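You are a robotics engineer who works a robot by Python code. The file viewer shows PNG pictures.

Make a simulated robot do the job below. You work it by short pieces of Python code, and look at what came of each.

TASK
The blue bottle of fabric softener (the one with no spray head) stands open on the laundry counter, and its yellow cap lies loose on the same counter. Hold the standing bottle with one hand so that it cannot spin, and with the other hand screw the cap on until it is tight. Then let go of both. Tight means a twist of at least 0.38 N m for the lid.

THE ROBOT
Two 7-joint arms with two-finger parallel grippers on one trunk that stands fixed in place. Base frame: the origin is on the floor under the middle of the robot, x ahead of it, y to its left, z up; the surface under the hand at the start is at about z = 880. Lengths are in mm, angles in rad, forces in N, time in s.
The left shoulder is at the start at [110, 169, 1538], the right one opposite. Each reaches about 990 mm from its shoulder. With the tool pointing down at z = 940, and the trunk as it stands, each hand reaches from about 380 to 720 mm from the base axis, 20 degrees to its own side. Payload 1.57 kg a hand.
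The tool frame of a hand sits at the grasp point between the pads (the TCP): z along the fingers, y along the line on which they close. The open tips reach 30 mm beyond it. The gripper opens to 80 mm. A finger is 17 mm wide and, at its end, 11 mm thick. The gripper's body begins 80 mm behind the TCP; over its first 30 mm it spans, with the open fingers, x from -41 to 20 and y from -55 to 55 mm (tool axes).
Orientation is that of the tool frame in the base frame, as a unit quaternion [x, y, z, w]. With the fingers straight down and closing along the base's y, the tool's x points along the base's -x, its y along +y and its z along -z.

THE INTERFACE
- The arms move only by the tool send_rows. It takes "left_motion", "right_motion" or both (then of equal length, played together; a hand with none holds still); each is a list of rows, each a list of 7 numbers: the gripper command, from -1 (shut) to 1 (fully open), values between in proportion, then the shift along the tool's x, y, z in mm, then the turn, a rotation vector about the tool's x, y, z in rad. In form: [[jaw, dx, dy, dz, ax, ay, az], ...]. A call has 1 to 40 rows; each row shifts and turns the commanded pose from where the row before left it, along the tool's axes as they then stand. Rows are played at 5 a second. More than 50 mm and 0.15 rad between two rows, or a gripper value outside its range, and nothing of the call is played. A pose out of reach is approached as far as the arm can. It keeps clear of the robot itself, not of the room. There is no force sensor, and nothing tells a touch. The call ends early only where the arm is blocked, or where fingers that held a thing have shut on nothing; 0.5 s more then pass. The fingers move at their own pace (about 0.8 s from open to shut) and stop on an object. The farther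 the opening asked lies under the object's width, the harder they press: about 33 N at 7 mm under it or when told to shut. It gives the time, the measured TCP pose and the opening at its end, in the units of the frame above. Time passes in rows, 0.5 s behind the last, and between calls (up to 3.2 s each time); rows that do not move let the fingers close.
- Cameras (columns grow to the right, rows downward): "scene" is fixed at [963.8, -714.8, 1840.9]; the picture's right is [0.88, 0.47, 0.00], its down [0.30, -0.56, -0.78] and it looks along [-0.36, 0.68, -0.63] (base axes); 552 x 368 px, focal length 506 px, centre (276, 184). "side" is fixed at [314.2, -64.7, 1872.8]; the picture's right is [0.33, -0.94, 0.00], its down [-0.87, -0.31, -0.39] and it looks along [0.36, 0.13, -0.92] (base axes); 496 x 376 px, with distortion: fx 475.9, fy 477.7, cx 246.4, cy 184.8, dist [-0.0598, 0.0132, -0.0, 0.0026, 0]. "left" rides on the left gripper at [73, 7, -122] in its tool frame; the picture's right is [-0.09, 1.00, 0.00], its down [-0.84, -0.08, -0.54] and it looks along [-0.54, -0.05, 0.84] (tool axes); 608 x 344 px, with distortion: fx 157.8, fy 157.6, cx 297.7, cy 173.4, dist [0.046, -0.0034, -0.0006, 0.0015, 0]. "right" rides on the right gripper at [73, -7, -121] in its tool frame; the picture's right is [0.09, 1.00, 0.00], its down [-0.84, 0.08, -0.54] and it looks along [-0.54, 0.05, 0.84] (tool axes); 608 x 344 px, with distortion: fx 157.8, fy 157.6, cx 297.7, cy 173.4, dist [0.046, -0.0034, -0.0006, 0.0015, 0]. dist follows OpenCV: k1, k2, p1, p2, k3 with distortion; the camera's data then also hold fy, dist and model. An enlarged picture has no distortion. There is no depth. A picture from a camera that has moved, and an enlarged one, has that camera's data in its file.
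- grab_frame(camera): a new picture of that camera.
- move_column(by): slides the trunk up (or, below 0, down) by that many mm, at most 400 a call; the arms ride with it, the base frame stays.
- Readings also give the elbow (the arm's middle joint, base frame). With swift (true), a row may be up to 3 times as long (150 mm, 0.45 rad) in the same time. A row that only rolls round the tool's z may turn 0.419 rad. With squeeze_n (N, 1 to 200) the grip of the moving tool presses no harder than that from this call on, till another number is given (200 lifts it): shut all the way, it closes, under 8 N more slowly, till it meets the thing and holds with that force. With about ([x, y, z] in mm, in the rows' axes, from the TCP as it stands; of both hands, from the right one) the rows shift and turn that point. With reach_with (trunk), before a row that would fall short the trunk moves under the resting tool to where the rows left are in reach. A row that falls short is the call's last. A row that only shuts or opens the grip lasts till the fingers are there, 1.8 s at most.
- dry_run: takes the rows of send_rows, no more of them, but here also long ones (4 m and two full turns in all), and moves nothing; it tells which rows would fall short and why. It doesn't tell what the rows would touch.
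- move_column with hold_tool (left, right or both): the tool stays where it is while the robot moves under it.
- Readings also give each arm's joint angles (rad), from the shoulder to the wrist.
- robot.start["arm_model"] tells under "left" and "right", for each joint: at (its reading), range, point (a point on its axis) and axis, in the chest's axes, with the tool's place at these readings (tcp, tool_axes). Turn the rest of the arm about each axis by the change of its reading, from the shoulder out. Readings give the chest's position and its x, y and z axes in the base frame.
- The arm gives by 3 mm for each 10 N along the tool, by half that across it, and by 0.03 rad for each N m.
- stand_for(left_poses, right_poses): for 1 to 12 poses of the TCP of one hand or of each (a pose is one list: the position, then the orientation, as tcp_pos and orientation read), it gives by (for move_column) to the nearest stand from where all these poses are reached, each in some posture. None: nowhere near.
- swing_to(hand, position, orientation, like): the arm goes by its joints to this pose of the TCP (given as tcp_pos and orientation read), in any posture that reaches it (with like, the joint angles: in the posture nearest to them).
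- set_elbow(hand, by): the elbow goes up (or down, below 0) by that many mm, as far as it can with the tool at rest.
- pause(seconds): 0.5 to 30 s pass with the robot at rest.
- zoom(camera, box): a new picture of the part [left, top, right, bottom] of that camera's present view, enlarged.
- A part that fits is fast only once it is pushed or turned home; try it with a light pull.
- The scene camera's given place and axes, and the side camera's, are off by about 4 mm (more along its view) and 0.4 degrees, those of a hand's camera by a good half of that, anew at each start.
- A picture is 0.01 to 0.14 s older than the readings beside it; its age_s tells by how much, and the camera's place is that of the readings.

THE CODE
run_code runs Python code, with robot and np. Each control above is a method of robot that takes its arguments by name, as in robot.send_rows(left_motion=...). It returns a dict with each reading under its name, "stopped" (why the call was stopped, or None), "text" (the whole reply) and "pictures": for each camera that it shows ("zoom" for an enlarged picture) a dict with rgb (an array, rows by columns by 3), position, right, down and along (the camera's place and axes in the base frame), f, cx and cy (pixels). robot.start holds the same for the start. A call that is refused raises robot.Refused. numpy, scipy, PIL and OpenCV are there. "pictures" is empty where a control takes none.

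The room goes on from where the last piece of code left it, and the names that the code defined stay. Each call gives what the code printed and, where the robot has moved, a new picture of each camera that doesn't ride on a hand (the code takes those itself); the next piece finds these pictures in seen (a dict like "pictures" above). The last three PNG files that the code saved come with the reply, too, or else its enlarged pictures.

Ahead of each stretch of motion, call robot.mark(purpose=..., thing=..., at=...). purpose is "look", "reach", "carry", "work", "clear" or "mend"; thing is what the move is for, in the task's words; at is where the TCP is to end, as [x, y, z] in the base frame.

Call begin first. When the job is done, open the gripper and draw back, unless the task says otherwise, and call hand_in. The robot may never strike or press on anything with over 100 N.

Request:
begin()

```text
The code runs in /workdir/runs/start0.
time_s: 0.0
left_tcp_pos: [640.2, 336.0, 1288.4]
left_orientation: [0.0, 1.0, -0.001, -0.001]
left_gripper_width: 80.2
left_joint angles: [1.049, 0.649, -0.459, 0.075, 0.34, -0.693, 0.005]
left_elbow: [445.5, 337.2, 1506.7]
right_tcp_pos: [685.4, -196.2, 1253.7]
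right_orientation: [0.0, 1.0, 0.0, -0.001]
right_gripper_width: 80.1
right_joint angles: [0.703, 0.637, -0.419, 0.038, 0.272, -0.648, 0.208]
right_elbow: [491.8, -239.3, 1492.9]
trunk travel left (down, up): [-852.0, 38.0]
chest position: [5.4, 0.5, 1451.9]
chest axes: [[1.0, 0.0, -0.0034], [0.0, 1.0, -0.0004], [0.0034, 0.0004, 1.0]]
at 0 s; pictures: scene, side
```

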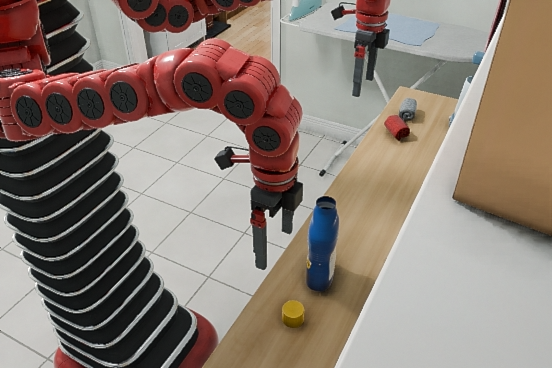

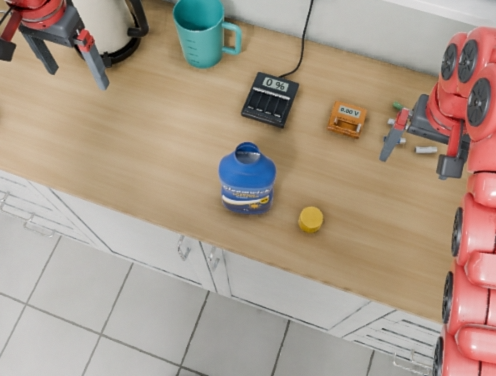

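```python
import json, pickle
from PIL import Image
print(robot.start.keys())
print(robot.start['arm_model'])
for c,p in robot.start['pictures'].items():
    print(c,{k:v for k,v in p.items() if k!='rgb'})
z1=robot.zoom(camera='scene',box=[255,185,375,335])
z2=robot.zoom(camera='side',box=[205,125,340,245])
print(z1['text']); print(z2['text'])
for z in (z1,z2):
    print({k:(v if k!='rgb' else v.shape) for k,v in z['pictures']['zoom'].items()})
```

```text
dict_keys(['stopped', 'text', 'time_s', 'left_tcp_pos', 'left_orientation', 'left_gripper_width', 'left_joint angles', 'left_elbow', 'right_tcp_pos', 'right_orientation', 'right_gripper_width', 'right_joint angles', 'right_elbow', 'trunk travel left (down, up)', 'chest position', 'chest axes', 'pictures', 'arm_model'])
{'left': {'at': [1.04964, 0.64856, -0.45972, 0.07487, 0.33964, -0.69237, 0.00541], 'range': [[-2.46091, 2.46091], [-0.41888, 0.64577], [-0.62832, 0.62832], [-0.29671, 0.64577], [-2.86234, 2.86234], [-0.68068, 0.68068], [-3.00197, 3.00197]], 'point': [[104.8, 168.8, 86.0], [150.2, 247.1, -60.3], [222.8, 322.5, -20.1], [439.2, 335.6, 55.2], [489.4, 335.4, 83.4], [630.6, 334.7, 55.6], [630.9, 334.7, -4.4]], 'axis': [[-0.0034, -0.0004, 1.0], [2.6018, -1.4935, 0.0083], [-0.3707, -0.6355, 1.8598], [0.6335, -3.7743, -1.1634], [-0.872, 0.0045, -0.4895], [-0.0149, -3.0, -0.0012], [-0.0051, -0.0004, 1.0]], 'slides': [False, False, False, False, False, False, False], 'tcp': [631.7, 334.7, -159.4], 'tool_axes': [[-1.0, -0.0004, -0.0051], [-0.0004, 1.0, 0.0004], [0.0051, 0.0004, -1.0]]}, 'right': {'at': [0.7025, 0.63757, -0.4187, 0.0384, 0.27175, -0.64769, 0.207], 'range': [[-2.46091, 2.46091], [-0.41888, 0.64577], [-0.62832, 0.62832], [-0.29671, 0.64577], [-2.86234, 2.86234], [-0.68068, 0.68068], [-3.00197, 3.00197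]], 'point': [[104.8, -169.9, 85.9], [173.5, -227.6, -62.0], [267.7, -276.8, -24.7], [484.9, -237.3, 40.1], [537.3, -226.3, 61.4], [675.5, -197.3, 20.5], [675.9, -197.2, -39.5]], 'axis': [[0.0034, 0.0004, -1.0], [-1.9384, -2.2897, -0.0074], [0.5185, -0.4329, -1.8825], [0.4035, -3.8527, 0.9971], [0.9095, 0.1909, 0.3694], [0.6163, -2.936, -0.0005], [0.0059, 0.0014, -1.0]], 'slides': [False, False, False, False, False, False, False], 'tcp': [676.8, -197.0, -194.5], 'tool_axes': [[-1.0, 0.0, -0.0059], [0.0, 1.0, 0.0014], [0.0059, 0.0014, -1.0]]}}
scene {'position': array([ 963.8, -714.8, 1840.9]), 'right': array([0.8823, 0.4707, 0.    ]), 'down': array([ 0.2973, -0.5572, -0.7753]), 'along': array([-0.3649,  0.6841, -0.6316]), 'f': 505.5, 'cx': 276.0, 'cy': 184.0, 'age_s': 0.023}
right {'position': array([ 613.3, -202. , 1375.6]), 'right': array([-9.350e-02,  9.957e-01, -4.000e-04]), 'down': array([0.8363, 0.0787, 0.5426]), 'along': array([ 0.5403,  0.0503, -0.84  ]), 'f': 157.8, 'cx': 297.7, 'cy': 173.4, 'fy': 157.6, 'dist': array([ 0.046 , -0.0034, -0.0006,  0.0015,  0.    ]), 'model': 'radial', 'age_s': 0.041}
left {'position': array([ 568.4,  342. , 1408.8]), 'right': array([ 0.0927,  0.9957, -0.001 ]), 'down': array([ 0.8375, -0.0774,  0.5408]), 'along': array([ 0.5384, -0.051 , -0.8412]), 'f': 157.8, 'cx': 297.7, 'cy': 173.4, 'fy': 157.6, 'dist': array([ 0.046 , -0.0034, -0.0006,  0.0015,  0.    ]), 'model': 'radial', 'age_s': 0.021}
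side {'position': array([ 314.2,  -64.7, 1872.8]), 'right': array([ 0.3344, -0.9424,  0.    ]), 'down': array([-0.8689, -0.3083, -0.3873]), 'along': array([ 0.365 ,  0.1295, -0.922 ]), 'f': 475.9, 'cx': 246.4, 'cy': 184.8, 'fy': 477.7, 'dist': array([-0.0598,  0.0132, -0.    ,  0.0026,  0.    ]), 'model': 'radial', 'age_s': 0.031}
2.45 times; it has an f, cx and cy of its own
3.13 times; it has an f, cx and cy of its own
{'position': array([ 963.8, -714.8, 1840.9]), 'right': array([0.8823, 0.4707, 0.    ]), 'down': array([ 0.2973, -0.5572, -0.7753]), 'along': array([-0.3649,  0.6841, -0.6316]), 'f': 1240.2, 'cx': 180.3, 'cy': -2.5, 'age_s': 0.023, 'rgb': (368, 552, 3)}
{'position': array([ 314.2,  -64.7, 1872.8]), 'right': array([ 0.3344, -0.9424,  0.    ]), 'down': array([-0.8689, -0.3083, -0.3873]), 'along': array([ 0.365 ,  0.1295, -0.922 ]), 'f': 1490.1, 'cx': 166.2, 'cy': 186.9, 'age_s': 0.031, 'rgb': (375, 496, 3)}
at 0 s; pictures: 002_zoom.png, 003_zoom.png
```

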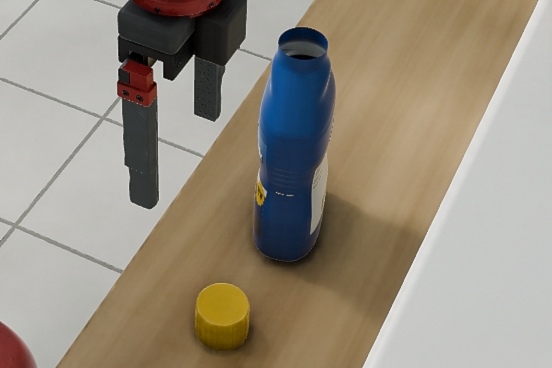

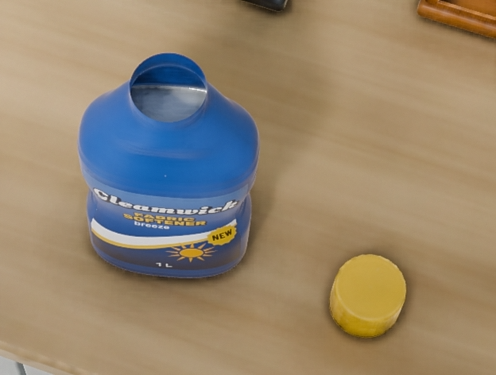

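```python
Z={}
def zoom(name,cam,box):
    r=robot.zoom(camera=cam,box=box); p=r['pictures']['zoom']; Z[name]=p
    print(name,r['text'],p['rgb'].shape,p['f'],p['cx'],p['cy'])
    return p
def save(name,arr,s=1):
    im=Image.fromarray(arr)
    if s!=1: im=im.resize((int(im.width*s),int(im.height*s)),Image.BICUBIC)
    im.save(name+'.png')
a=zoom('sc_top','scene',[280,188,370,248])
b=zoom('sc_bot','scene',[262,270,352,330])
c=zoom('si_b','side',[198,136,304,218])
d=zoom('si_c','side',[272,190,352,250])
save('a',np.vstack([a['rgb'],b['rgb']]),2)
save('c',c['rgb'],2)
save('d',d['rgb'],2)
```

```text
sc_top 6.13 times; it has an f, cx and cy of its own (368, 552, 3) 3100.6 -24.5 -24.5
sc_bot 6.13 times; it has an f, cx and cy of its own (368, 552, 3) 3100.6 85.9 -527.5
si_b 4.58 times; it has an f, cx and cy of its own (375, 496, 3) 2181.9 227.0 223.2
si_c 6.18 times; it has an f, cx and cy of its own (375, 496, 3) 2941.7 -158.4 -30.0
at 0 s; pictures: a.png, c.png, d.png
```

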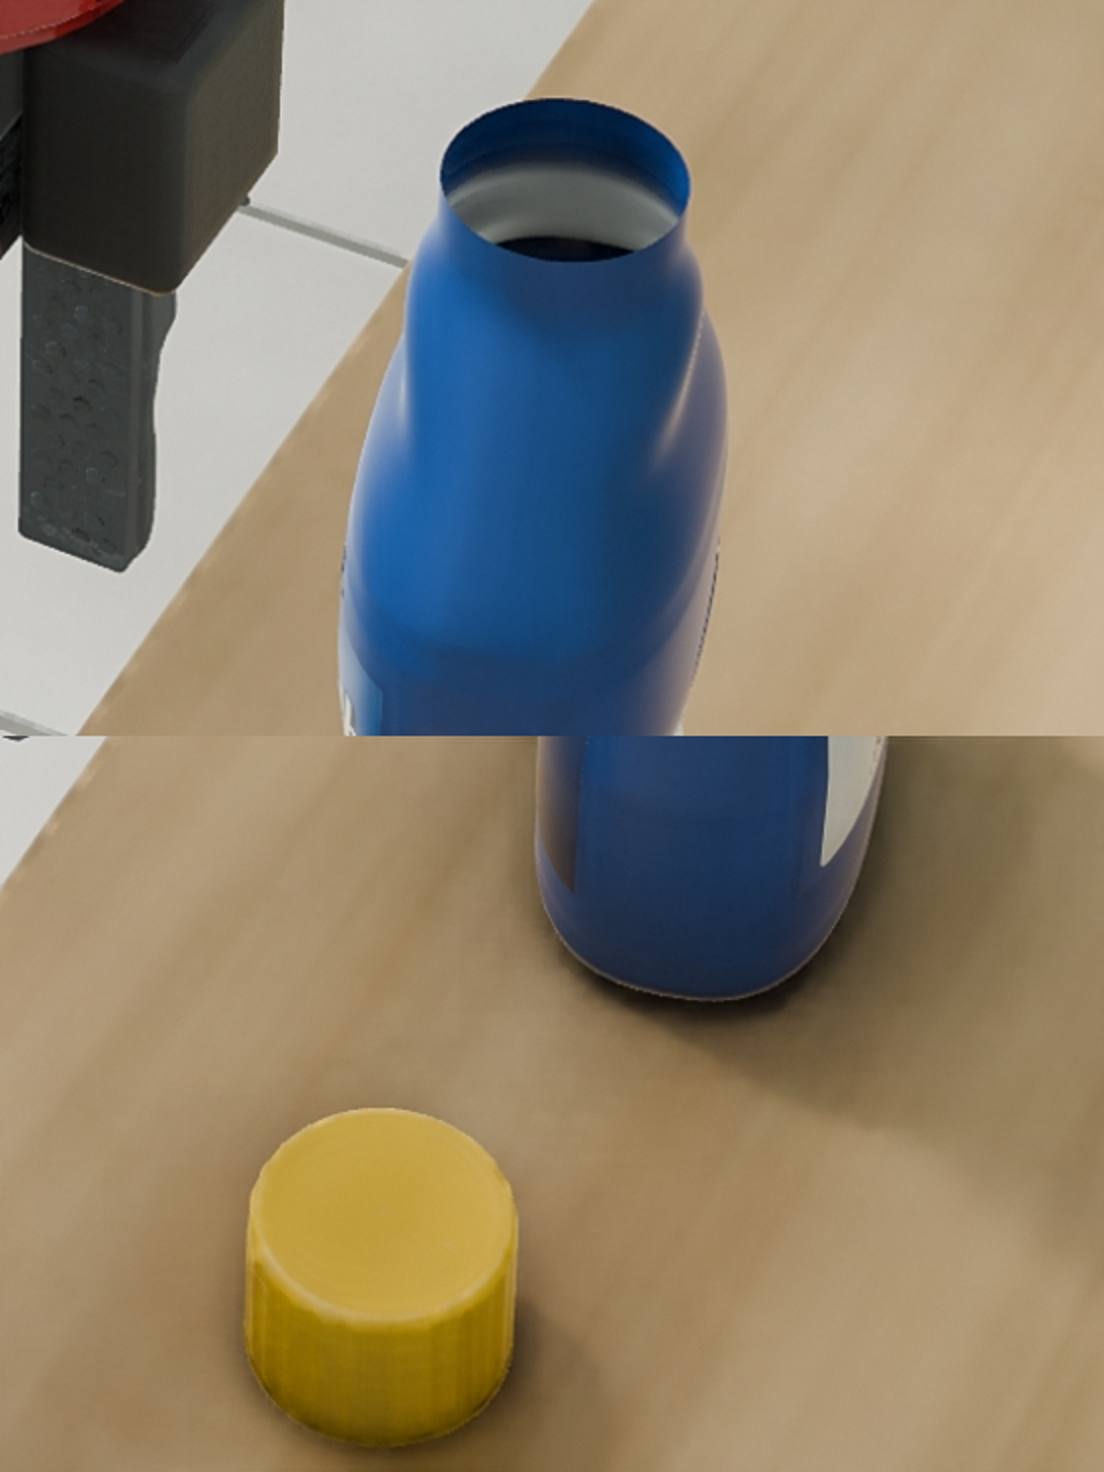

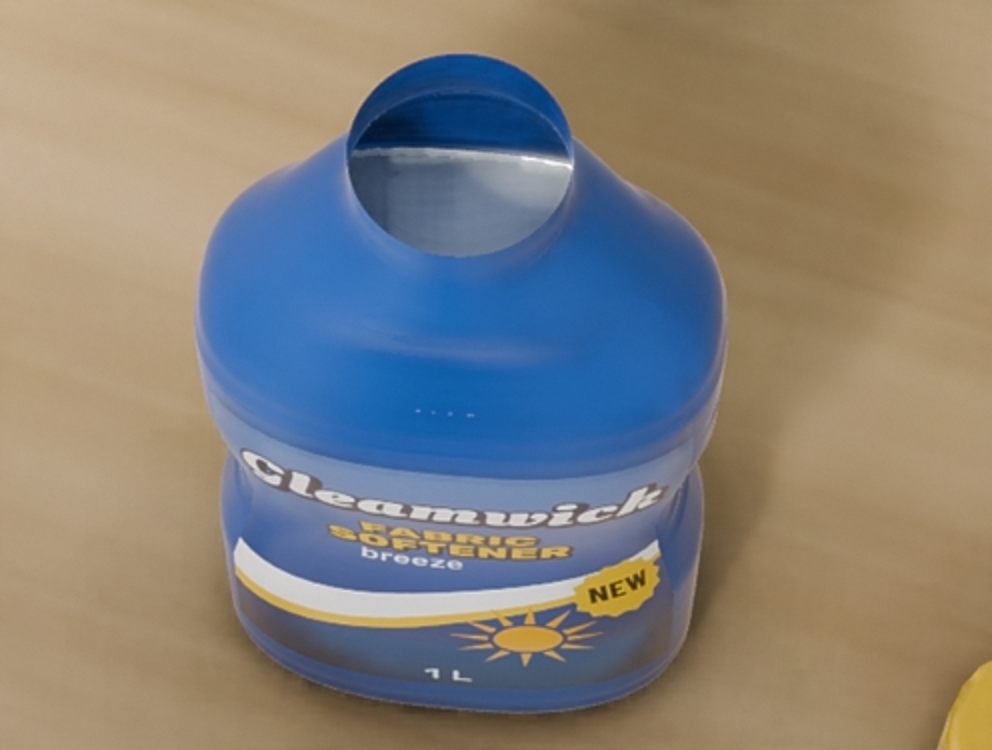

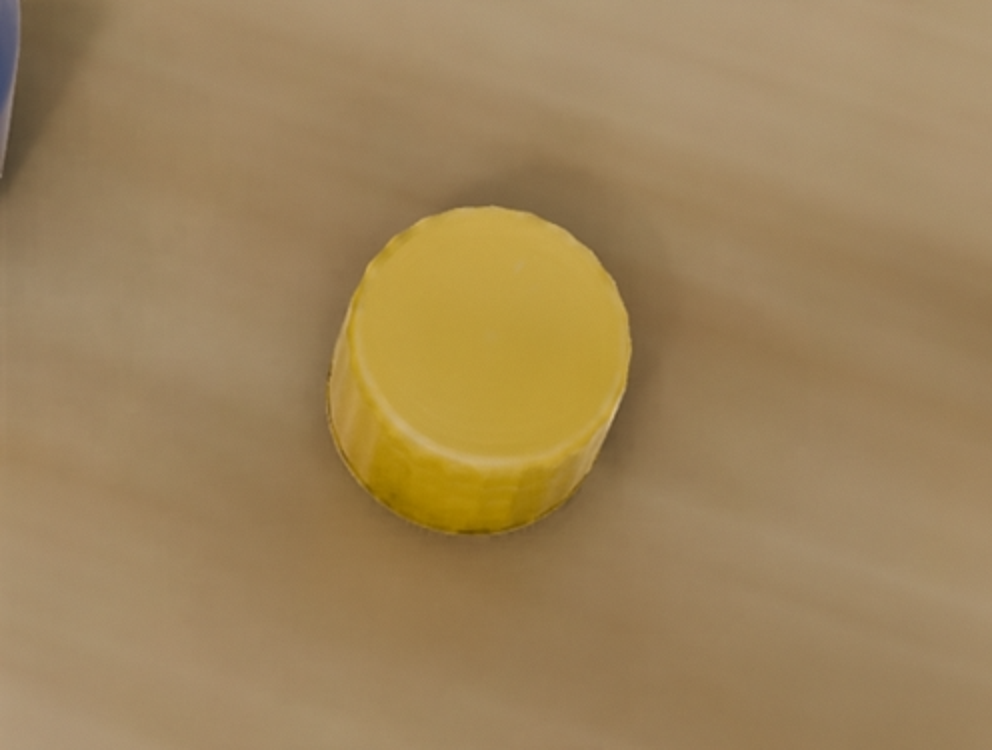

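```python
import cv2
from scipy.spatial.transform import Rotation as Rot
from scipy.optimize import least_squares
def ray(p,u,v):
    fx=p['f']; fy=p.get('fy',fx)
    if 'dist' in p and p['dist'] is not None:
        K=np.array([[fx,0,p['cx']],[0,fy,p['cy']],[0,0,1.]])
        xy=cv2.undistortPointsIter(np.array([[[u,v]]],float),K,np.array(p['dist'],float),None,None,(3,100,1e-9))[0,0]
    else: xy=np.array([(u-p['cx'])/fx,(v-p['cy'])/fy])
    d=p['right']*xy[0]+p['down']*xy[1]+p['along']
    return np.array(p['position'],float),d/np.linalg.norm(d)
def proj(p,X):
    X=np.atleast_2d(X).astype(float)-p['position']
    c=np.stack([X@p['right'],X@p['down'],X@p['along']],1)
    fx=p['f']; fy=p.get('fy',fx)
    if 'dist' in p and p['dist'] is not None:
        K=np.array([[fx,0,p['cx']],[0,fy,p['cy']],[0,0,1.]])
        return cv2.projectPoints(c,np.zeros(3),np.zeros(3),K,np.array(p['dist'],float))[0][:,0]
    return np.stack([c[:,0]/c[:,2]*fx+p['cx'],c[:,1]/c[:,2]*fy+p['cy']],1)
def tri(rays):
    A=np.zeros((3,3));b=np.zeros(3)
    for o,d in rays:
        M=np.eye(3)-np.outer(d,d);A+=M;b+=M@o
    X=np.linalg.solve(A,b)
    return X,[np.linalg.norm(np.cross(X-o,d)) for o,d in rays]
def atz(p,u,v,z):
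    o,d=ray(p,u,v); return o+d*(z-o[2])/d[2]
N,e=tri([ray(Z['sc_top'],565/2,180/2),ray(Z['si_b'],460/2,156/2)]);print('neck',N,e)
C,e=tri([ray(Z['sc_bot'],384/2,(1214-736)/2),ray(Z['si_c'],492/2,336/2)]);print('cap top',C,e)
def depth(p,X): return (X-p['position'])@p['along']
print('neck d',250/2*depth(Z['sc_top'],N)/Z['sc_top']['f'],228/2*depth(Z['si_b'],N)/Z['si_b']['f'])
print('cap d',268/2*depth(Z['sc_bot'],C)/Z['sc_bot']['f'],280/2*depth(Z['si_c'],C)/Z['si_c']['f'])
for h in ('left','right'):
    save(h,robot.start['pictures'][h]['rgb'],2)
```

```text
neck [ 671.50250501   61.27881779 1118.25437266] [np.float64(1.0978827222474878), np.float64(1.0978827222474314)]
cap top [670.18260356 -84.92774256 917.6249981 ] [np.float64(1.0889340006833859), np.float64(1.0889340006833992)]
neck d 44.10428035711708 44.01483309008987
cap d 48.45440563877467 47.97157130725907
at 0 s; pictures: left.png, right.png
```

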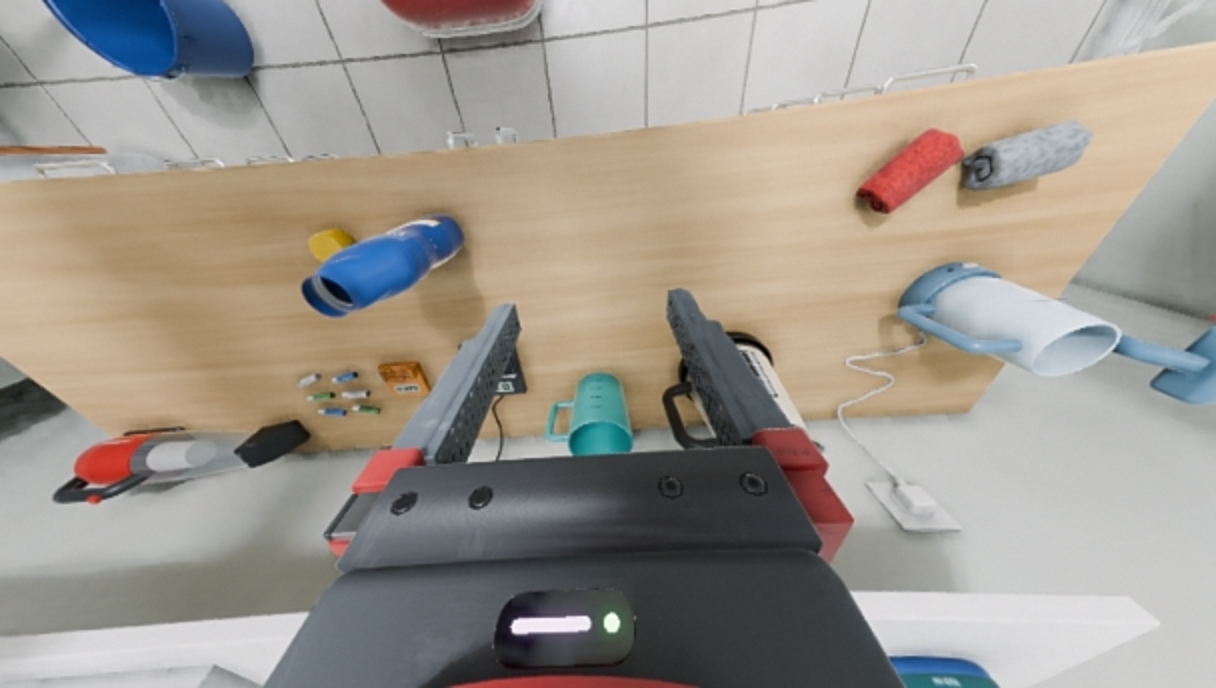

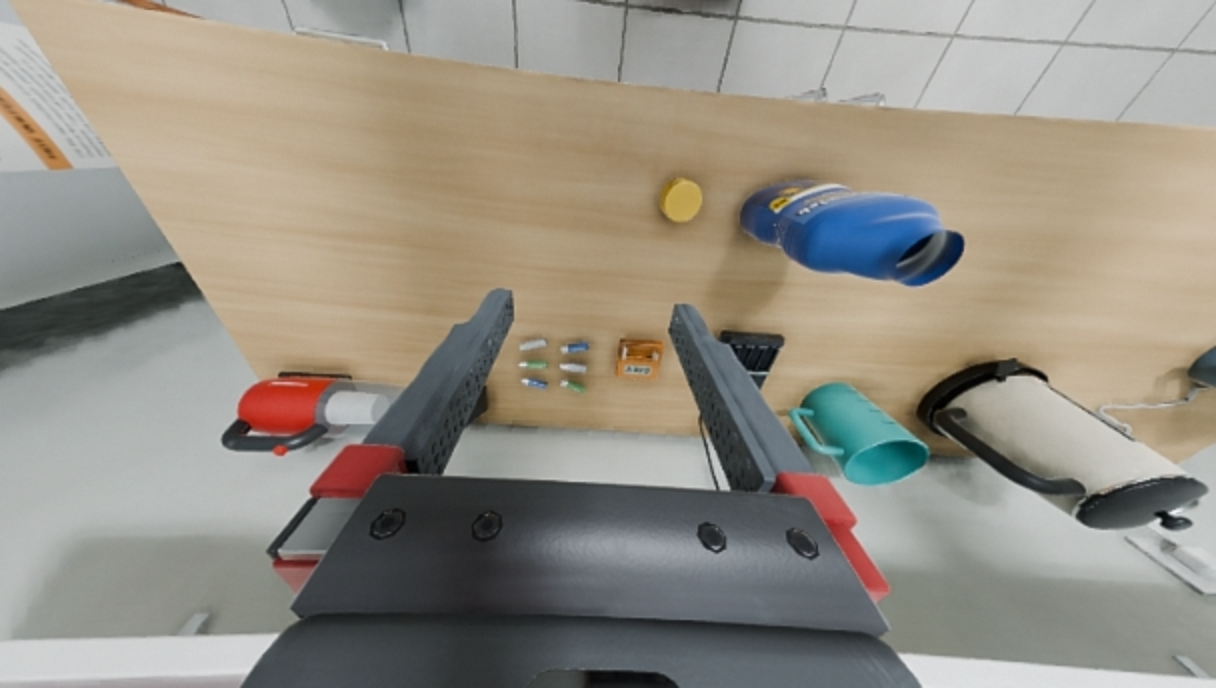

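```python
a=zoom('L0','left',[140,95,250,165])
b=zoom('R0','right',[320,75,490,155])
c=zoom('sc_all','scene',[270,190,370,300])
save('a',a['rgb'],2);save('b',b['rgb'],2);save('c',c['rgb'],3)
```

```text
L0 4.98 times; it has an f, cx and cy of its own (346, 608, 3) 786.5 800.6 385.4
R0 3.81 times; it has an f, cx and cy of its own (346, 608, 3) 601.4 -83.1 389.7
sc_all 3.35 times; it has an f, cx and cy of its own (368, 552, 3) 1691.2 128.8 -20.1
at 0 s; pictures: a.png, b.png, c.png
```

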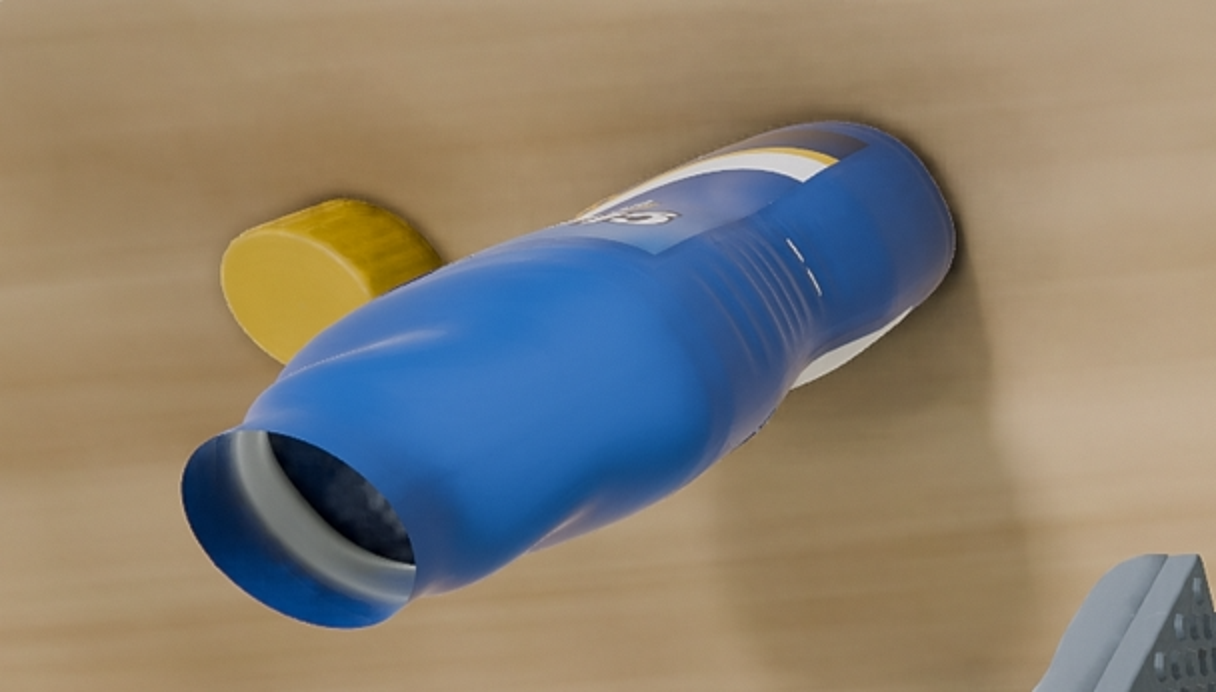

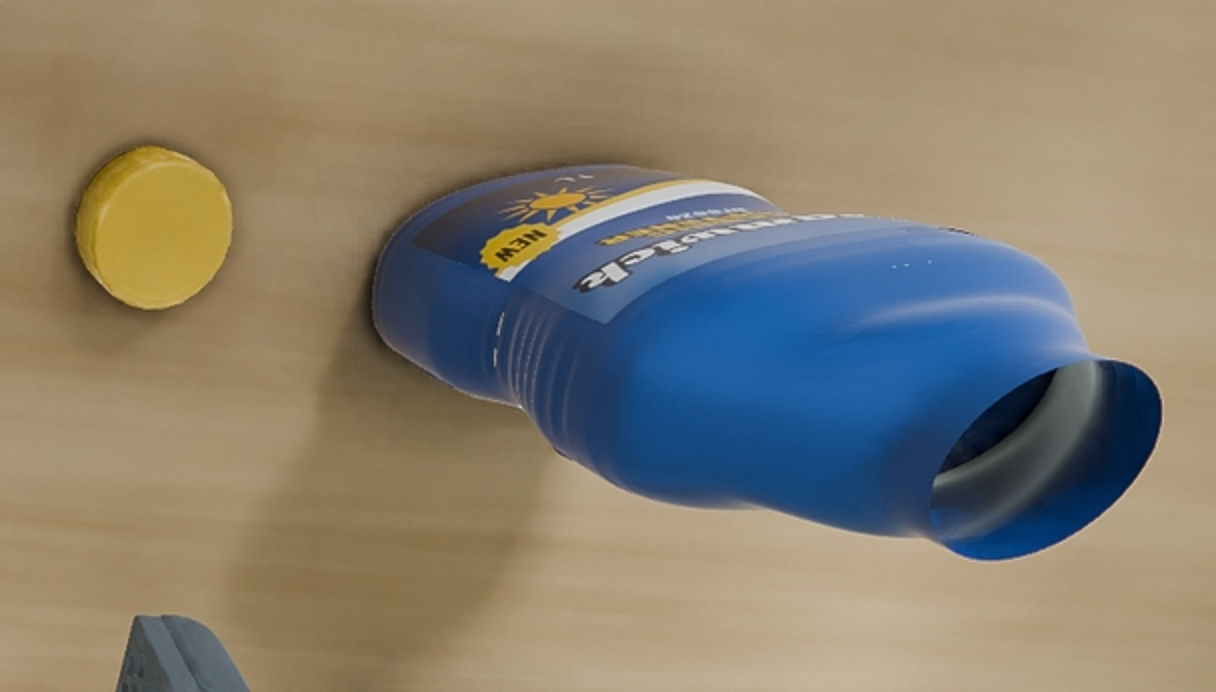

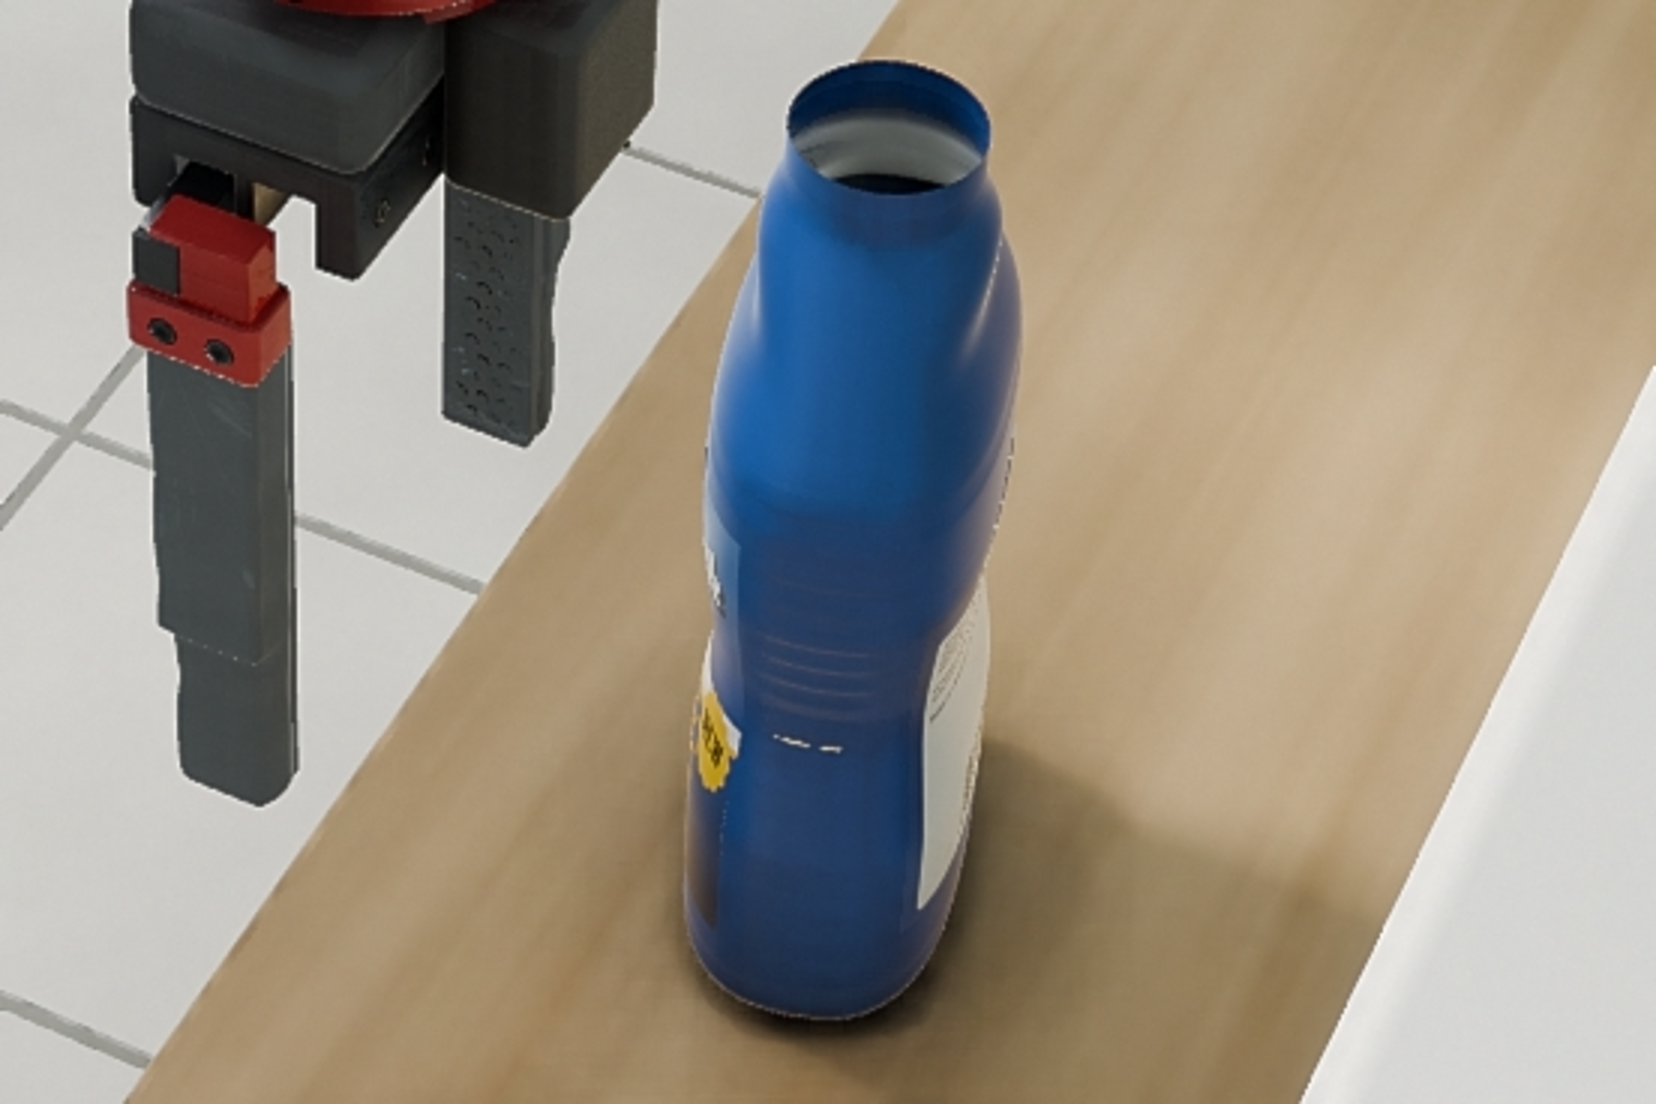

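```python
from scipy import ndimage as ndi
def bmask(p,name):
    im=cv2.GaussianBlur(p['rgb'].astype(np.float32),(0,0),0.7)
    R,G,B=im[...,0],im[...,1],im[...,2]
    ratio=(B+3)/(R+3)
    m=ratio>0.88
    if name.startswith('sc'):
        m2=ratio>1.15
        yy,xx=np.mgrid[:m.shape[0],:m.shape[1]]
        m=np.where((yy<110)|(xx<220),m2&(xx>=220),m)
    l,n=ndi.label(m); blue=ratio>2
    k=np.argmax(ndi.sum(blue,l,range(1,n+1)))+1
    m=l==k
    m=ndi.binary_closing(m,iterations=4); m=ndi.binary_fill_holes(m)
    return m
views=['sc_all','si_b','L0','R0']
cont={}
outs=[]
for v in views:
    m=bmask(Z[v],v)
    c=max(cv2.findContours(m.astype(np.uint8),cv2.RETR_EXTERNAL,cv2.CHAIN_APPROX_NONE)[0],key=len)[:,0]
    cont[v]=c.astype(float)+0.5
    o=Z[v]['rgb'].copy(); o[c[:,1],c[:,0]]=[255,0,0]
    t=np.zeros((376,608,3),np.uint8); t[:o.shape[0],:o.shape[1]]=o; outs.append(t)
save('a',np.vstack([np.hstack(outs[:2]),np.hstack(outs[2:])]),1.3)
# rim points by hand
rim={'sc_top':np.array([(441,175),(460,131),(500,107),(555,98),(620,110),(670,143),(690,187),(675,226),(630,253),(575,262),(510,251),(462,220)])/2,
'si_b':np.array([(346,155),(360,108),(400,70),(460,54),(520,68),(560,106),(574,155),(560,205),(520,242),(460,257),(400,241),(360,203)])/2,
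'L0':np.array([(181,485),(195,450),(245,430),(300,440),(360,474),(402,522),(416,570),(400,610),(350,629),(290,617),(230,580),(193,532)])/2,
'R0':np.array([(931,510),(945,455),(990,405),(1050,370),(1100,360),(1145,374),(1163,410),(1148,465),(1100,518),(1050,548),(1000,561),(950,550)])/2}
for v,pts in rim.items():
    for z in (1115,1118,1121):
        P=np.array([atz(Z[v],u,w,z) for u,w in pts])[:,:2]
        r=least_squares(lambda q:np.linalg.norm(P-q[:2],axis=1)-q[2],[670,60,22])
        print(v,z,r.x.round(1),np.abs(r.fun).max().round(2))
```

```text
sc_top 1115 [670.6  66.2  22. ] 0.22
sc_top 1118 [671.8  63.   21.9] 0.22
sc_top 1121 [673.   59.8  21.8] 0.22
si_b 1115 [672.5  61.1  22. ] 0.18
si_b 1118 [671.1  60.6  21.9] 0.18
si_b 1121 [669.6  60.1  21.8] 0.18
L0 1115 [675.2  67.1  21.7] 0.15
L0 1118 [674.1  69.9  21.5] 0.15
L0 1121 [673.   72.7  21.3] 0.15
R0 1115 [673.7  71.7  22.7] 0.37
R0 1118 [673.   68.5  22.4] 0.37
R0 1121 [672.3  65.4  22.2] 0.37
at 0 s; pictures: a.png
```

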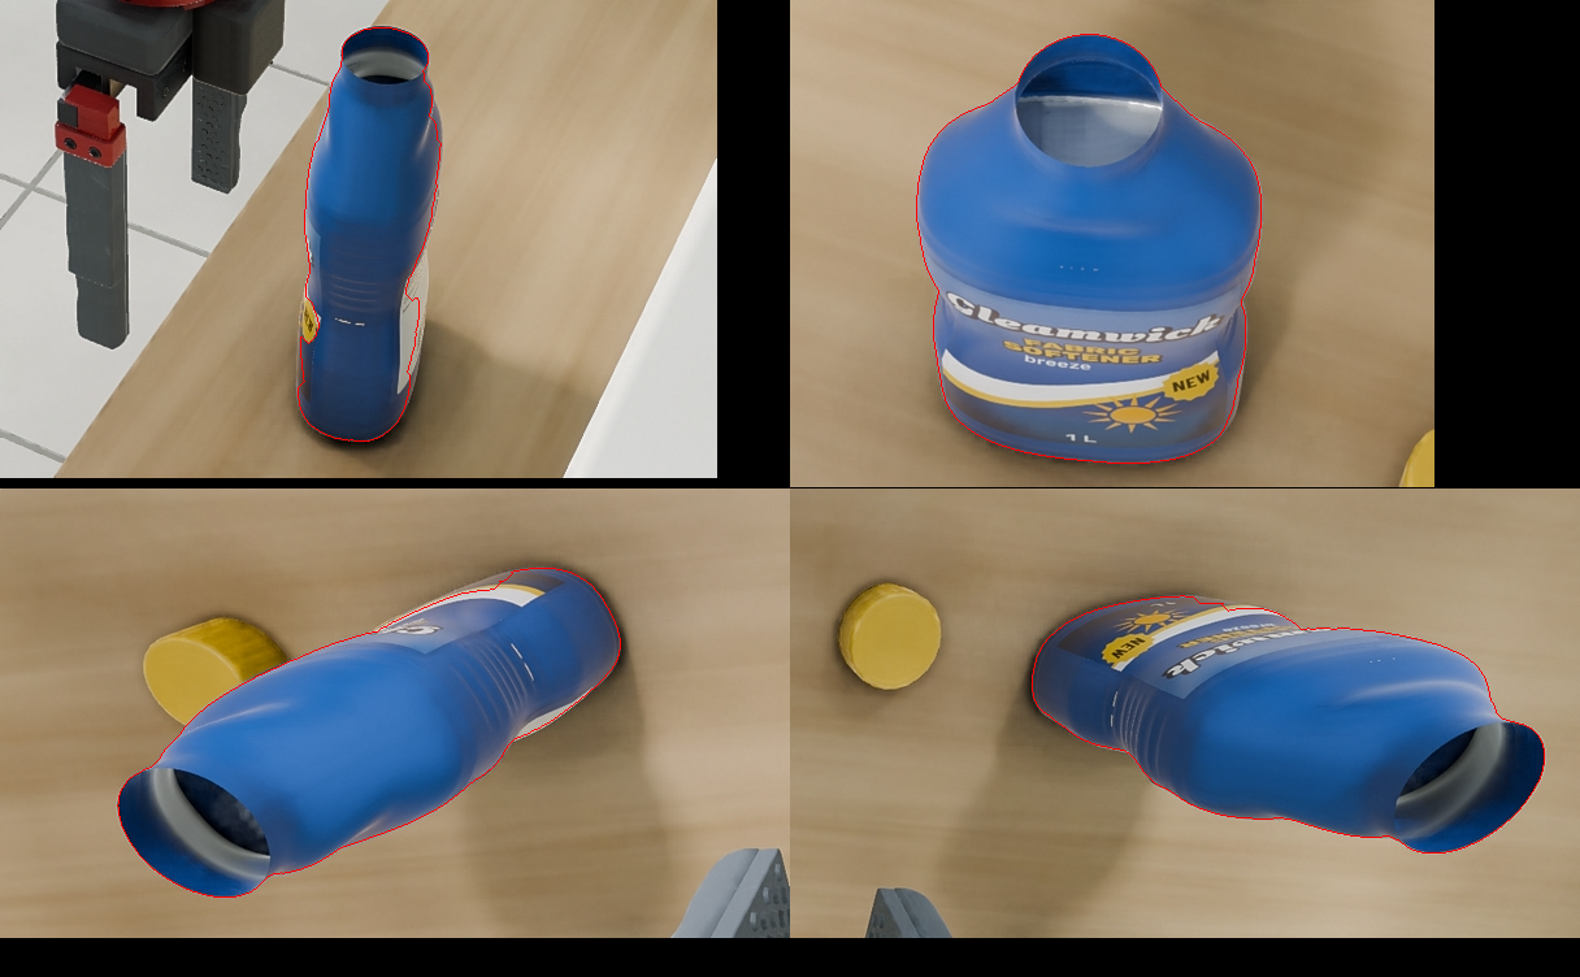

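```python
from scipy.interpolate import PchipInterpolator
zs=np.array([880,886,900,930,955,970,985,1000,1015,1035,1055,1070,1085,1098,1108,1118.])
a0=np.array([50,54,55,55,54,51,49,51,54,55,53,46,36,27,22.5,22]);b0=np.array([27,30,31,31,30,28,26,28,31,32,31,27,25,24,22,22.])
zz=np.linspace(880,1118,160)
cc={}
for v in views:
    c=cont[v][::4]
    if v=='sc_all': c=c[~((c[:,1]>195)&(c[:,1]<310))]; c=np.vstack([c,np.array([(988,620),(988,680),(980,760),(968,850),(950,920),(706,660),(692,720),(686,800),(685,880)])/3])
    if v=='L0': c=c[~((c[:,0]>285)&(c[:,0]<400)&(c[:,1]<112))]; c=np.vstack([c,np.array([(620,192),(680,166),(740,141)])/2])
    if v=='R0': c=c[~((c[:,0]>305)&(c[:,0]<345)&(c[:,1]<100))]
    if v=='si_b': c=c[~((c[:,0]>330)&(c[:,1]>280)&(c[:,1]<335))]
    rs=[ray(Z[v],*q) for q in c]; o=rs[0][0]; D=np.array([r[1] for r in rs])
    cc[v]=o[None,None,:2]+D[:,None,:2]*((zz[None,:]-o[2])/D[:,2:3])[...,None], D
def res(q):
    th,n=q[0],q[1]; a=PchipInterpolator(zs,q[10:26])(zz); b=PchipInterpolator(zs,q[26:42])(zz)
    nn=np.interp(zz,[880,1060,1108],[n,n,2])
    out=[]
    for i,v in enumerate(views):
        P=cc[v][0]-q[2+2*i:4+2*i]
        u=-P[...,0]*np.sin(th)+P[...,1]*np.cos(th); w=P[...,0]*np.cos(th)+P[...,1]*np.sin(th)
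        s=(np.abs(u/a)**nn+np.abs(w/b)**nn)**(1/nn)
        out.append((s.min(1)-1)*30)
    out.append(0.3*np.diff(np.diff(q[10:26])/np.diff(zs))*10);out.append(0.3*np.diff(np.diff(q[26:42])/np.diff(zs))*10)
    return np.concatenate(out)
q0=np.r_[0.2,2.6,671.8,63,671,60.6,674,70,673,68.5,a0,b0]
r=least_squares(res,q0,loss='soft_l1',f_scale=0.5)
q=r.x;print(np.degrees(q[0]),q[1],q[2:10].round(1),np.std(r.fun))
for t in zip(zs,2*q[10:26].round(1),2*q[26:42].round(1)):print(t)
BQ=q
# cap
caprim={'R0':np.array([(97,240),(108,200),(135,170),(170,160),(205,170),(228,195),(233,222),(222,262),(192,295),(155,309),(120,298),(102,272)])/2,
'L0':np.array([(221,268),(230,243),(260,229),(300,235),(340,258),(365,290),(280,360),(250,337),(229,303)])/2}
for v,pts in caprim.items():
    for z in (914,918,922):
        P=np.array([atz(Z[v],u,w,z) for u,w in pts])[:,:2]
        r=least_squares(lambda q:np.linalg.norm(P-q[:2],axis=1)-q[2],[670,-80,22])
        print(v,z,r.x.round(1),np.abs(r.fun).max().round(2))
# cap height from scene
for z in (876,878,880,882,884):
    pts=np.array([(247,1350-736),(265,1398-736),(310,1432-736),(380,1445-736),(450,1432-736),(495,1398-736),(514,1350-736)])/2
    P=np.array([atz(Z['sc_bot'],u,w,z) for u,w in pts])[:,:2]
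    r=least_squares(lambda q:np.linalg.norm(P-q[:2],axis=1)-24.3,[670,-80]);print(z,r.x)
print(atz(Z['sc_bot'],384/2,(1214-736)/2,917.6))
```

```text
14.627942929278813 2.780349263395506 [671.8  61.6 671.3  60.5 674.3  70.2 673.1  68.4] 0.6886814972154899
(np.float64(880.0), np.float64(98.6), np.float64(54.4))
(np.float64(886.0), np.float64(104.4), np.float64(64.6))
(np.float64(900.0), np.float64(110.0), np.float64(65.0))
(np.float64(930.0), np.float64(111.4), np.float64(65.6))
(np.float64(955.0), np.float64(102.8), np.float64(62.4))
(np.float64(970.0), np.float64(98.8), np.float64(57.0))
(np.float64(985.0), np.float64(100.8), np.float64(59.2))
(np.float64(1000.0), np.float64(105.4), np.float64(61.8))
(np.float64(1015.0), np.float64(109.8), np.float64(64.0))
(np.float64(1035.0), np.float64(111.4), np.float64(65.0))
(np.float64(1055.0), np.float64(105.0), np.float64(60.8))
(np.float64(1070.0), np.float64(86.2), np.float64(50.8))
(np.float64(1085.0), np.float64(66.2), np.float64(52.0))
(np.float64(1098.0), np.float64(55.2), np.float64(47.2))
(np.float64(1108.0), np.float64(49.2), np.float64(41.4))
(np.float64(1118.0), np.float64(43.8), np.float64(43.8))
R0 914 [671.5 -79.6  24. ] 0.59
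R0 918 [671.  -80.6  23.8] 0.58
R0 922 [670.5 -81.7  23.6] 0.58
L0 914 [673.8 -78.8  23. ] 0.51
L0 918 [673.  -75.4  22.8] 0.51
L0 922 [672.1 -72.   22.6] 0.5
876 [669.25777998 -80.87685426]
878 [669.83817629 -82.13387543]
880 [670.41852377 -83.39080993]
882 [670.99882263 -84.64765825]
884 [671.57907174 -85.90441888]
[670.84615307 -83.99159042 917.6       ]
at 0 s; pictures: none, as the robot has not moved
```

```python
from scipy.spatial.transform import Slerp
np.set_printoptions(suppress=True,precision=3,linewidth=160)
S=robot.start
def pose(r,h): return np.array(r[h+'_tcp_pos'],float),Rot.from_quat(r[h+'_orientation'])
th=np.radians(14.6); U=np.array([-np.sin(th),np.cos(th),0]); W=np.array([np.cos(th),np.sin(th),0]); UP=np.array([0,0,1.])
def Rleft(pitch,camup):
    p=np.radians(pitch); z=-U*np.cos(p)-UP*np.sin(p); y=-W if camup else W
    return Rot.from_matrix(np.stack([np.cross(y,z),y,z],1))
Rdown=Rot.from_quat([0,1,0,0])
def Rright(roll): return Rdown*Rot.from_rotvec([0,0,roll])
def rows_from(p0,R0,poses,jaws):
    rows=[]
    if np.isscalar(jaws): jaws=[jaws]*len(poses)
    for (p,R),j in zip(poses,jaws):
        rows.append([float(j),*map(float,R0.inv().apply(p-p0)),*map(float,(R0.inv()*R).as_rotvec())]); p0,R0=p,R
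    return rows
def line(p0,R0,p1,R1,n):
    rv=(R0.inv()*R1).as_rotvec()
    return [(p0+(p1-p0)*t,R0*Rot.from_rotvec(rv*t)) for t in np.arange(1,n+1)/n]
B=np.array([673.4,68.5,0])
pl,Rl=pose(S,'left')
for camup in (0,1):
  for pitch in (0,15,30):
    R=Rleft(pitch,camup); g=B+UP*1022+U*5
    ps=line(pl,Rl,g+U*110,R,20)+line(g+U*110,R,g,R,5)
    d=robot.dry_run(left_motion=rows_from(pl,Rl,ps,1))
    print(camup,pitch,d['text'])
print(d.keys())
# shelf front edge: planes from scene and hand cameras
def xz(p,u,v):
    o,d=ray(p,u,v); return o[[0,2]],d[[0,2]]
for a,b in [(xz(S['pictures']['scene'],400,233),xz(S['pictures']['left'],50,313)),(xz(S['pictures']['scene'],400,233),xz(S['pictures']['right'],50,319))]:
    t=np.linalg.solve(np.stack([a[1],-b[1]],1),b[0]-a[0]);print('shelf',a[0]+a[1]*t[0])
print('counter edge',atz(S['pictures']['side'],200,240,880),'kettle',atz(S['pictures']['side'],110,66,880))
```

```text
0 0 left hand would fall short: row 4, 5, 6, 7, 8, 9, 10, 11, 12, 13, 14, 15, 16, 17, 18, 19, 20 (row 4: joint 3, 6 at its end (1 is at the shoulder); short by 9.0 mm and 0.052 rad; the last pose is in reach with the trunk moved by -100.0 mm; with reach_with the robot looks for a place from which the rows are in reach)
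0 15 left hand would fall short: row 6, 7, 8, 9, 10, 11, 12, 13, 14, 15, 16, 17, 18, 19, 20 (row 6: joint 3, 6 at its end (1 is at the shoulder); short by 16.0 mm and 0.105 rad; another posture of the arm reaches the last pose; with reach_with the robot looks for a place from which the rows are in reach)
0 30 left hand would fall short: row 5, 7, 8, 9, 10, 11, 12, 13, 14, 15, 16, 17, 18, 19 (row 5: joint 3, 6 at its end (1 is at the shoulder); short by 10.0 mm and 0.052 rad; another posture of the arm reaches the last pose; with reach_with the robot looks for a place from which the rows are in reach)
1 0 left hand would fall short: row 5, 6, 7, 8, 9, 10, 11, 12, 13, 14, 15, 16, 17, 18, 19, 20 (row 5: joint 6 at its end (1 is at the shoulder); short by 7.0 mm and 0.052 rad; the last pose is in reach with the trunk moved by -100.0 mm; with reach_with the robot looks for a place from which the rows are in reach)
1 15 left hand would fall short: row 7, 8, 9, 10, 11, 12, 13, 14, 15, 16, 17, 18, 19, 20 (row 7: joint 6 at its end (1 is at the shoulder); short by 3.0 mm and 0.035 rad; another posture of the arm reaches the last pose; with reach_with the robot looks for a place from which the rows are in reach)
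1 30 every row is in reach
dict_keys(['stopped', 'text', 'every row is in reach', 'pictures'])
shelf [ 871.637 1296.516]
shelf [ 872.889 1303.913]
counter edge [552.144 126.213 880.   ] kettle [899.657 513.317 880.   ]
at 0 s; pictures: scene, side
```

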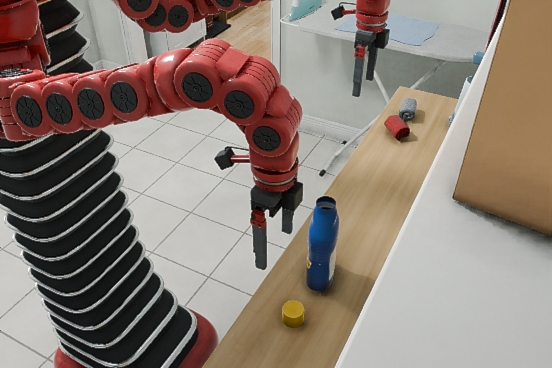

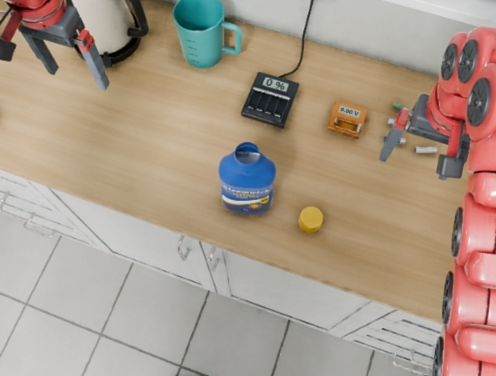

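```python
AM=S['arm_model']
def fk(h,q,chest=None,axes=None,pts=False):
    m=AM[h]; chest=np.array(S['chest position']) if chest is None else np.array(chest); A=np.array(S['chest axes'] if axes is None else axes).T
    R=np.eye(3);t=np.zeros(3);P=[]
    for i in range(7):
        ax=np.array(m['axis'][i]);pt=np.array(m['point'][i]);P.append(chest+A@(R@pt+t))
        Ri=Rot.from_rotvec(ax*(q[i]-m['at'][i])).as_matrix()
        t=t+R@(pt-Ri@pt);R=R@Ri
    p=chest+A@(R@np.array(m['tcp'])+t); Rt=Rot.from_matrix(A@R@np.array(m['tool_axes']).T)
    return (p,Rt,np.array(P)) if pts else (p,Rt)
print(fk('left',S['left_joint angles'])[0],fk('right',S['right_joint angles'])[0])
def ik(h,p,R,q0,dz=0,w=0.5):
    rg=np.array(AM[h]['range']);mid=rg.mean(1);half=(rg[:,1]-rg[:,0])/2
    ch=np.array(S['chest position'])+[0,0,dz]
    def f(q):
        a,b=fk(h,q,ch); return np.r_[a-p,300*(R.inv()*b).as_rotvec(),w*((q-mid)/half)**3]
    r=least_squares(f,np.clip(q0,rg[:,0]+1e-3,rg[:,1]-1e-3),bounds=(rg[:,0],rg[:,1]),max_nfev=80)
    return r.x,np.linalg.norm(r.fun[:6]),np.abs((r.x-mid)/half).max()
rng=np.random.default_rng(0)
def sols(h,p,R,dz=0,n=10):
    rg=np.array(AM[h]['range']);out=[]
    for k in range(n):
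        q0=np.array(AM[h]['at']) if k==0 else rng.uniform(rg[:,0],rg[:,1])*np.array([.5,1,1,1,1,1,1])
        q,e,m=ik(h,p,R,q0,dz)
        if e<1 and not any(np.abs(q-o[0]).max()<0.6 for o in out): out.append((q,m))
    return out
for dz in (0,-100):
  for camup in (0,1):
    for pitch in (10,20,30):
        for q,m in sols('left',B+UP*1022+U*5,Rleft(pitch,camup),dz,6):
            print(dz,camup,pitch,q,round(m,2),fk('left',q,np.array(S['chest position'])+[0,0,dz],pts=True)[2][3].round())
  for p in ([671.5,-79.5,922],[673,69,1150],[673,69,1190]):
    print('R',dz,p,ik('right',np.array(p),Rdown,AM['right']['at'],dz))
```

```text
[ 636.477  335.314 1290.912] [ 680.724 -196.594 1254.19 ]
0 0 30 [ 0.676  0.319 -0.215  0.05   0.824 -0.456 -1.873] 0.67 [ 470.  303. 1229.]
0 0 30 [ 0.002  0.287  0.253  0.111  1.344 -0.551 -1.841] 0.81 [ 451.  255. 1209.]
0 0 30 [-0.037  0.322  0.049 -0.035 -1.807  0.372  0.946] 0.63 [ 492.  152. 1221.]
0 1 30 [ 0.574  0.348 -0.142 -0.003  0.946 -0.438  1.118] 0.64 [ 484.  304. 1248.]
0 1 30 [ 0.006  0.282  0.024  0.044 -1.914  0.386 -1.985] 0.67 [ 470.  157. 1187.]
R 0 [671.5, -79.5, 922] (array([-0.038,  0.347, -0.059,  0.129, -0.059, -0.518,  0.14 ]), np.float64(3.4656840976165983), np.float64(0.7615341428840023))
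R 0 [673, 69, 1150] (array([-0.297,  0.555, -0.048,  0.006,  0.009, -0.562,  0.394]), np.float64(0.0033627708168160854), np.float64(0.8291049194750837))
R 0 [673, 69, 1190] (array([-0.282,  0.581, -0.059,  0.004,  0.021, -0.587,  0.401]), np.float64(0.0018597780401946836), np.float64(0.8789244722410811))
-100 0 10 [ 0.853  0.316 -0.287  0.032  1.068 -0.494 -1.955] 0.73 [ 453.  334. 1136.]
-100 0 10 [ 0.307  0.252 -0.159  0.158 -1.949  0.448  1.453] 0.68 [ 456.  178. 1071.]
-100 0 20 [ 0.926  0.348 -0.37   0.018  0.903 -0.454 -1.833] 0.67 [ 460.  336. 1174.]
-100 0 20 [ 0.053  0.445  0.257 -0.138  1.199 -0.537 -2.405] 0.8 [ 501.  277. 1244.]
-100 0 20 [ 0.243  0.262  0.14   0.262  1.47  -0.595 -1.349] 0.87 [ 432.  288. 1077.]
-100 0 20 [ 0.595  0.435 -0.386 -0.184 -1.563  0.3    0.677] 0.76 [ 512.  218. 1244.]
-100 0 20 [-0.17   0.282  0.169  0.129 -1.673  0.464  1.446] 0.68 [ 464.  159. 1095.]
-100 0 30 [ 0.954  0.381 -0.434  0.015  0.751 -0.432 -1.664] 0.69 [ 467.  327. 1208.]
-100 0 30 [ 0.62   0.467 -0.44  -0.206 -1.592  0.252  0.754] 0.81 [ 509.  206. 1274.]
-100 1 10 [ 0.672  0.381 -0.164 -0.082  1.262 -0.484  0.851] 0.71 [ 483.  339. 1179.]
-100 1 10 [ 0.045  0.267  0.026  0.149 -1.681  0.46  -1.715] 0.68 [ 461.  171. 1075.]
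-100 1 20 [ 0.734  0.416 -0.235 -0.097  1.157 -0.431  0.947] 0.63 [ 490.  338. 1216.]
-100 1 20 [-0.009  0.269  0.32   0.194  1.665 -0.592  1.614] 0.87 [ 430.  277. 1108.]
-100 1 30 [ 0.788  0.444 -0.313 -0.087  1.012 -0.395  1.156] 0.62 [ 493.  328. 1246.]
-100 1 30 [-0.161  0.28   0.158  0.161 -1.884  0.466 -1.538] 0.68 [ 464.  158. 1093.]
-100 1 30 [-0.002  0.481  0.277 -0.148  1.044 -0.492  0.809] 0.72 [ 505.  263. 1278.]
R -100 [671.5, -79.5, 922] (array([ 0.195,  0.485, -0.237, -0.036, -0.054, -0.442,  0.29 ]), np.float64(0.0002974790566236933), np.float64(0.6988003447859291))
R -100 [673, 69, 1150] (array([-0.303,  0.608, -0.041,  0.028,  0.022, -0.645,  0.391]), np.float64(0.0023824175262969153), np.float64(0.9477341385594782))
R -100 [673, 69, 1190] (array([-0.28 ,  0.626, -0.055,  0.044,  0.038, -0.681,  0.404]), np.float64(3.5218024065370486), np.float64(0.9999999999523037))
at 0 s; pictures: none, as the robot has not moved
```

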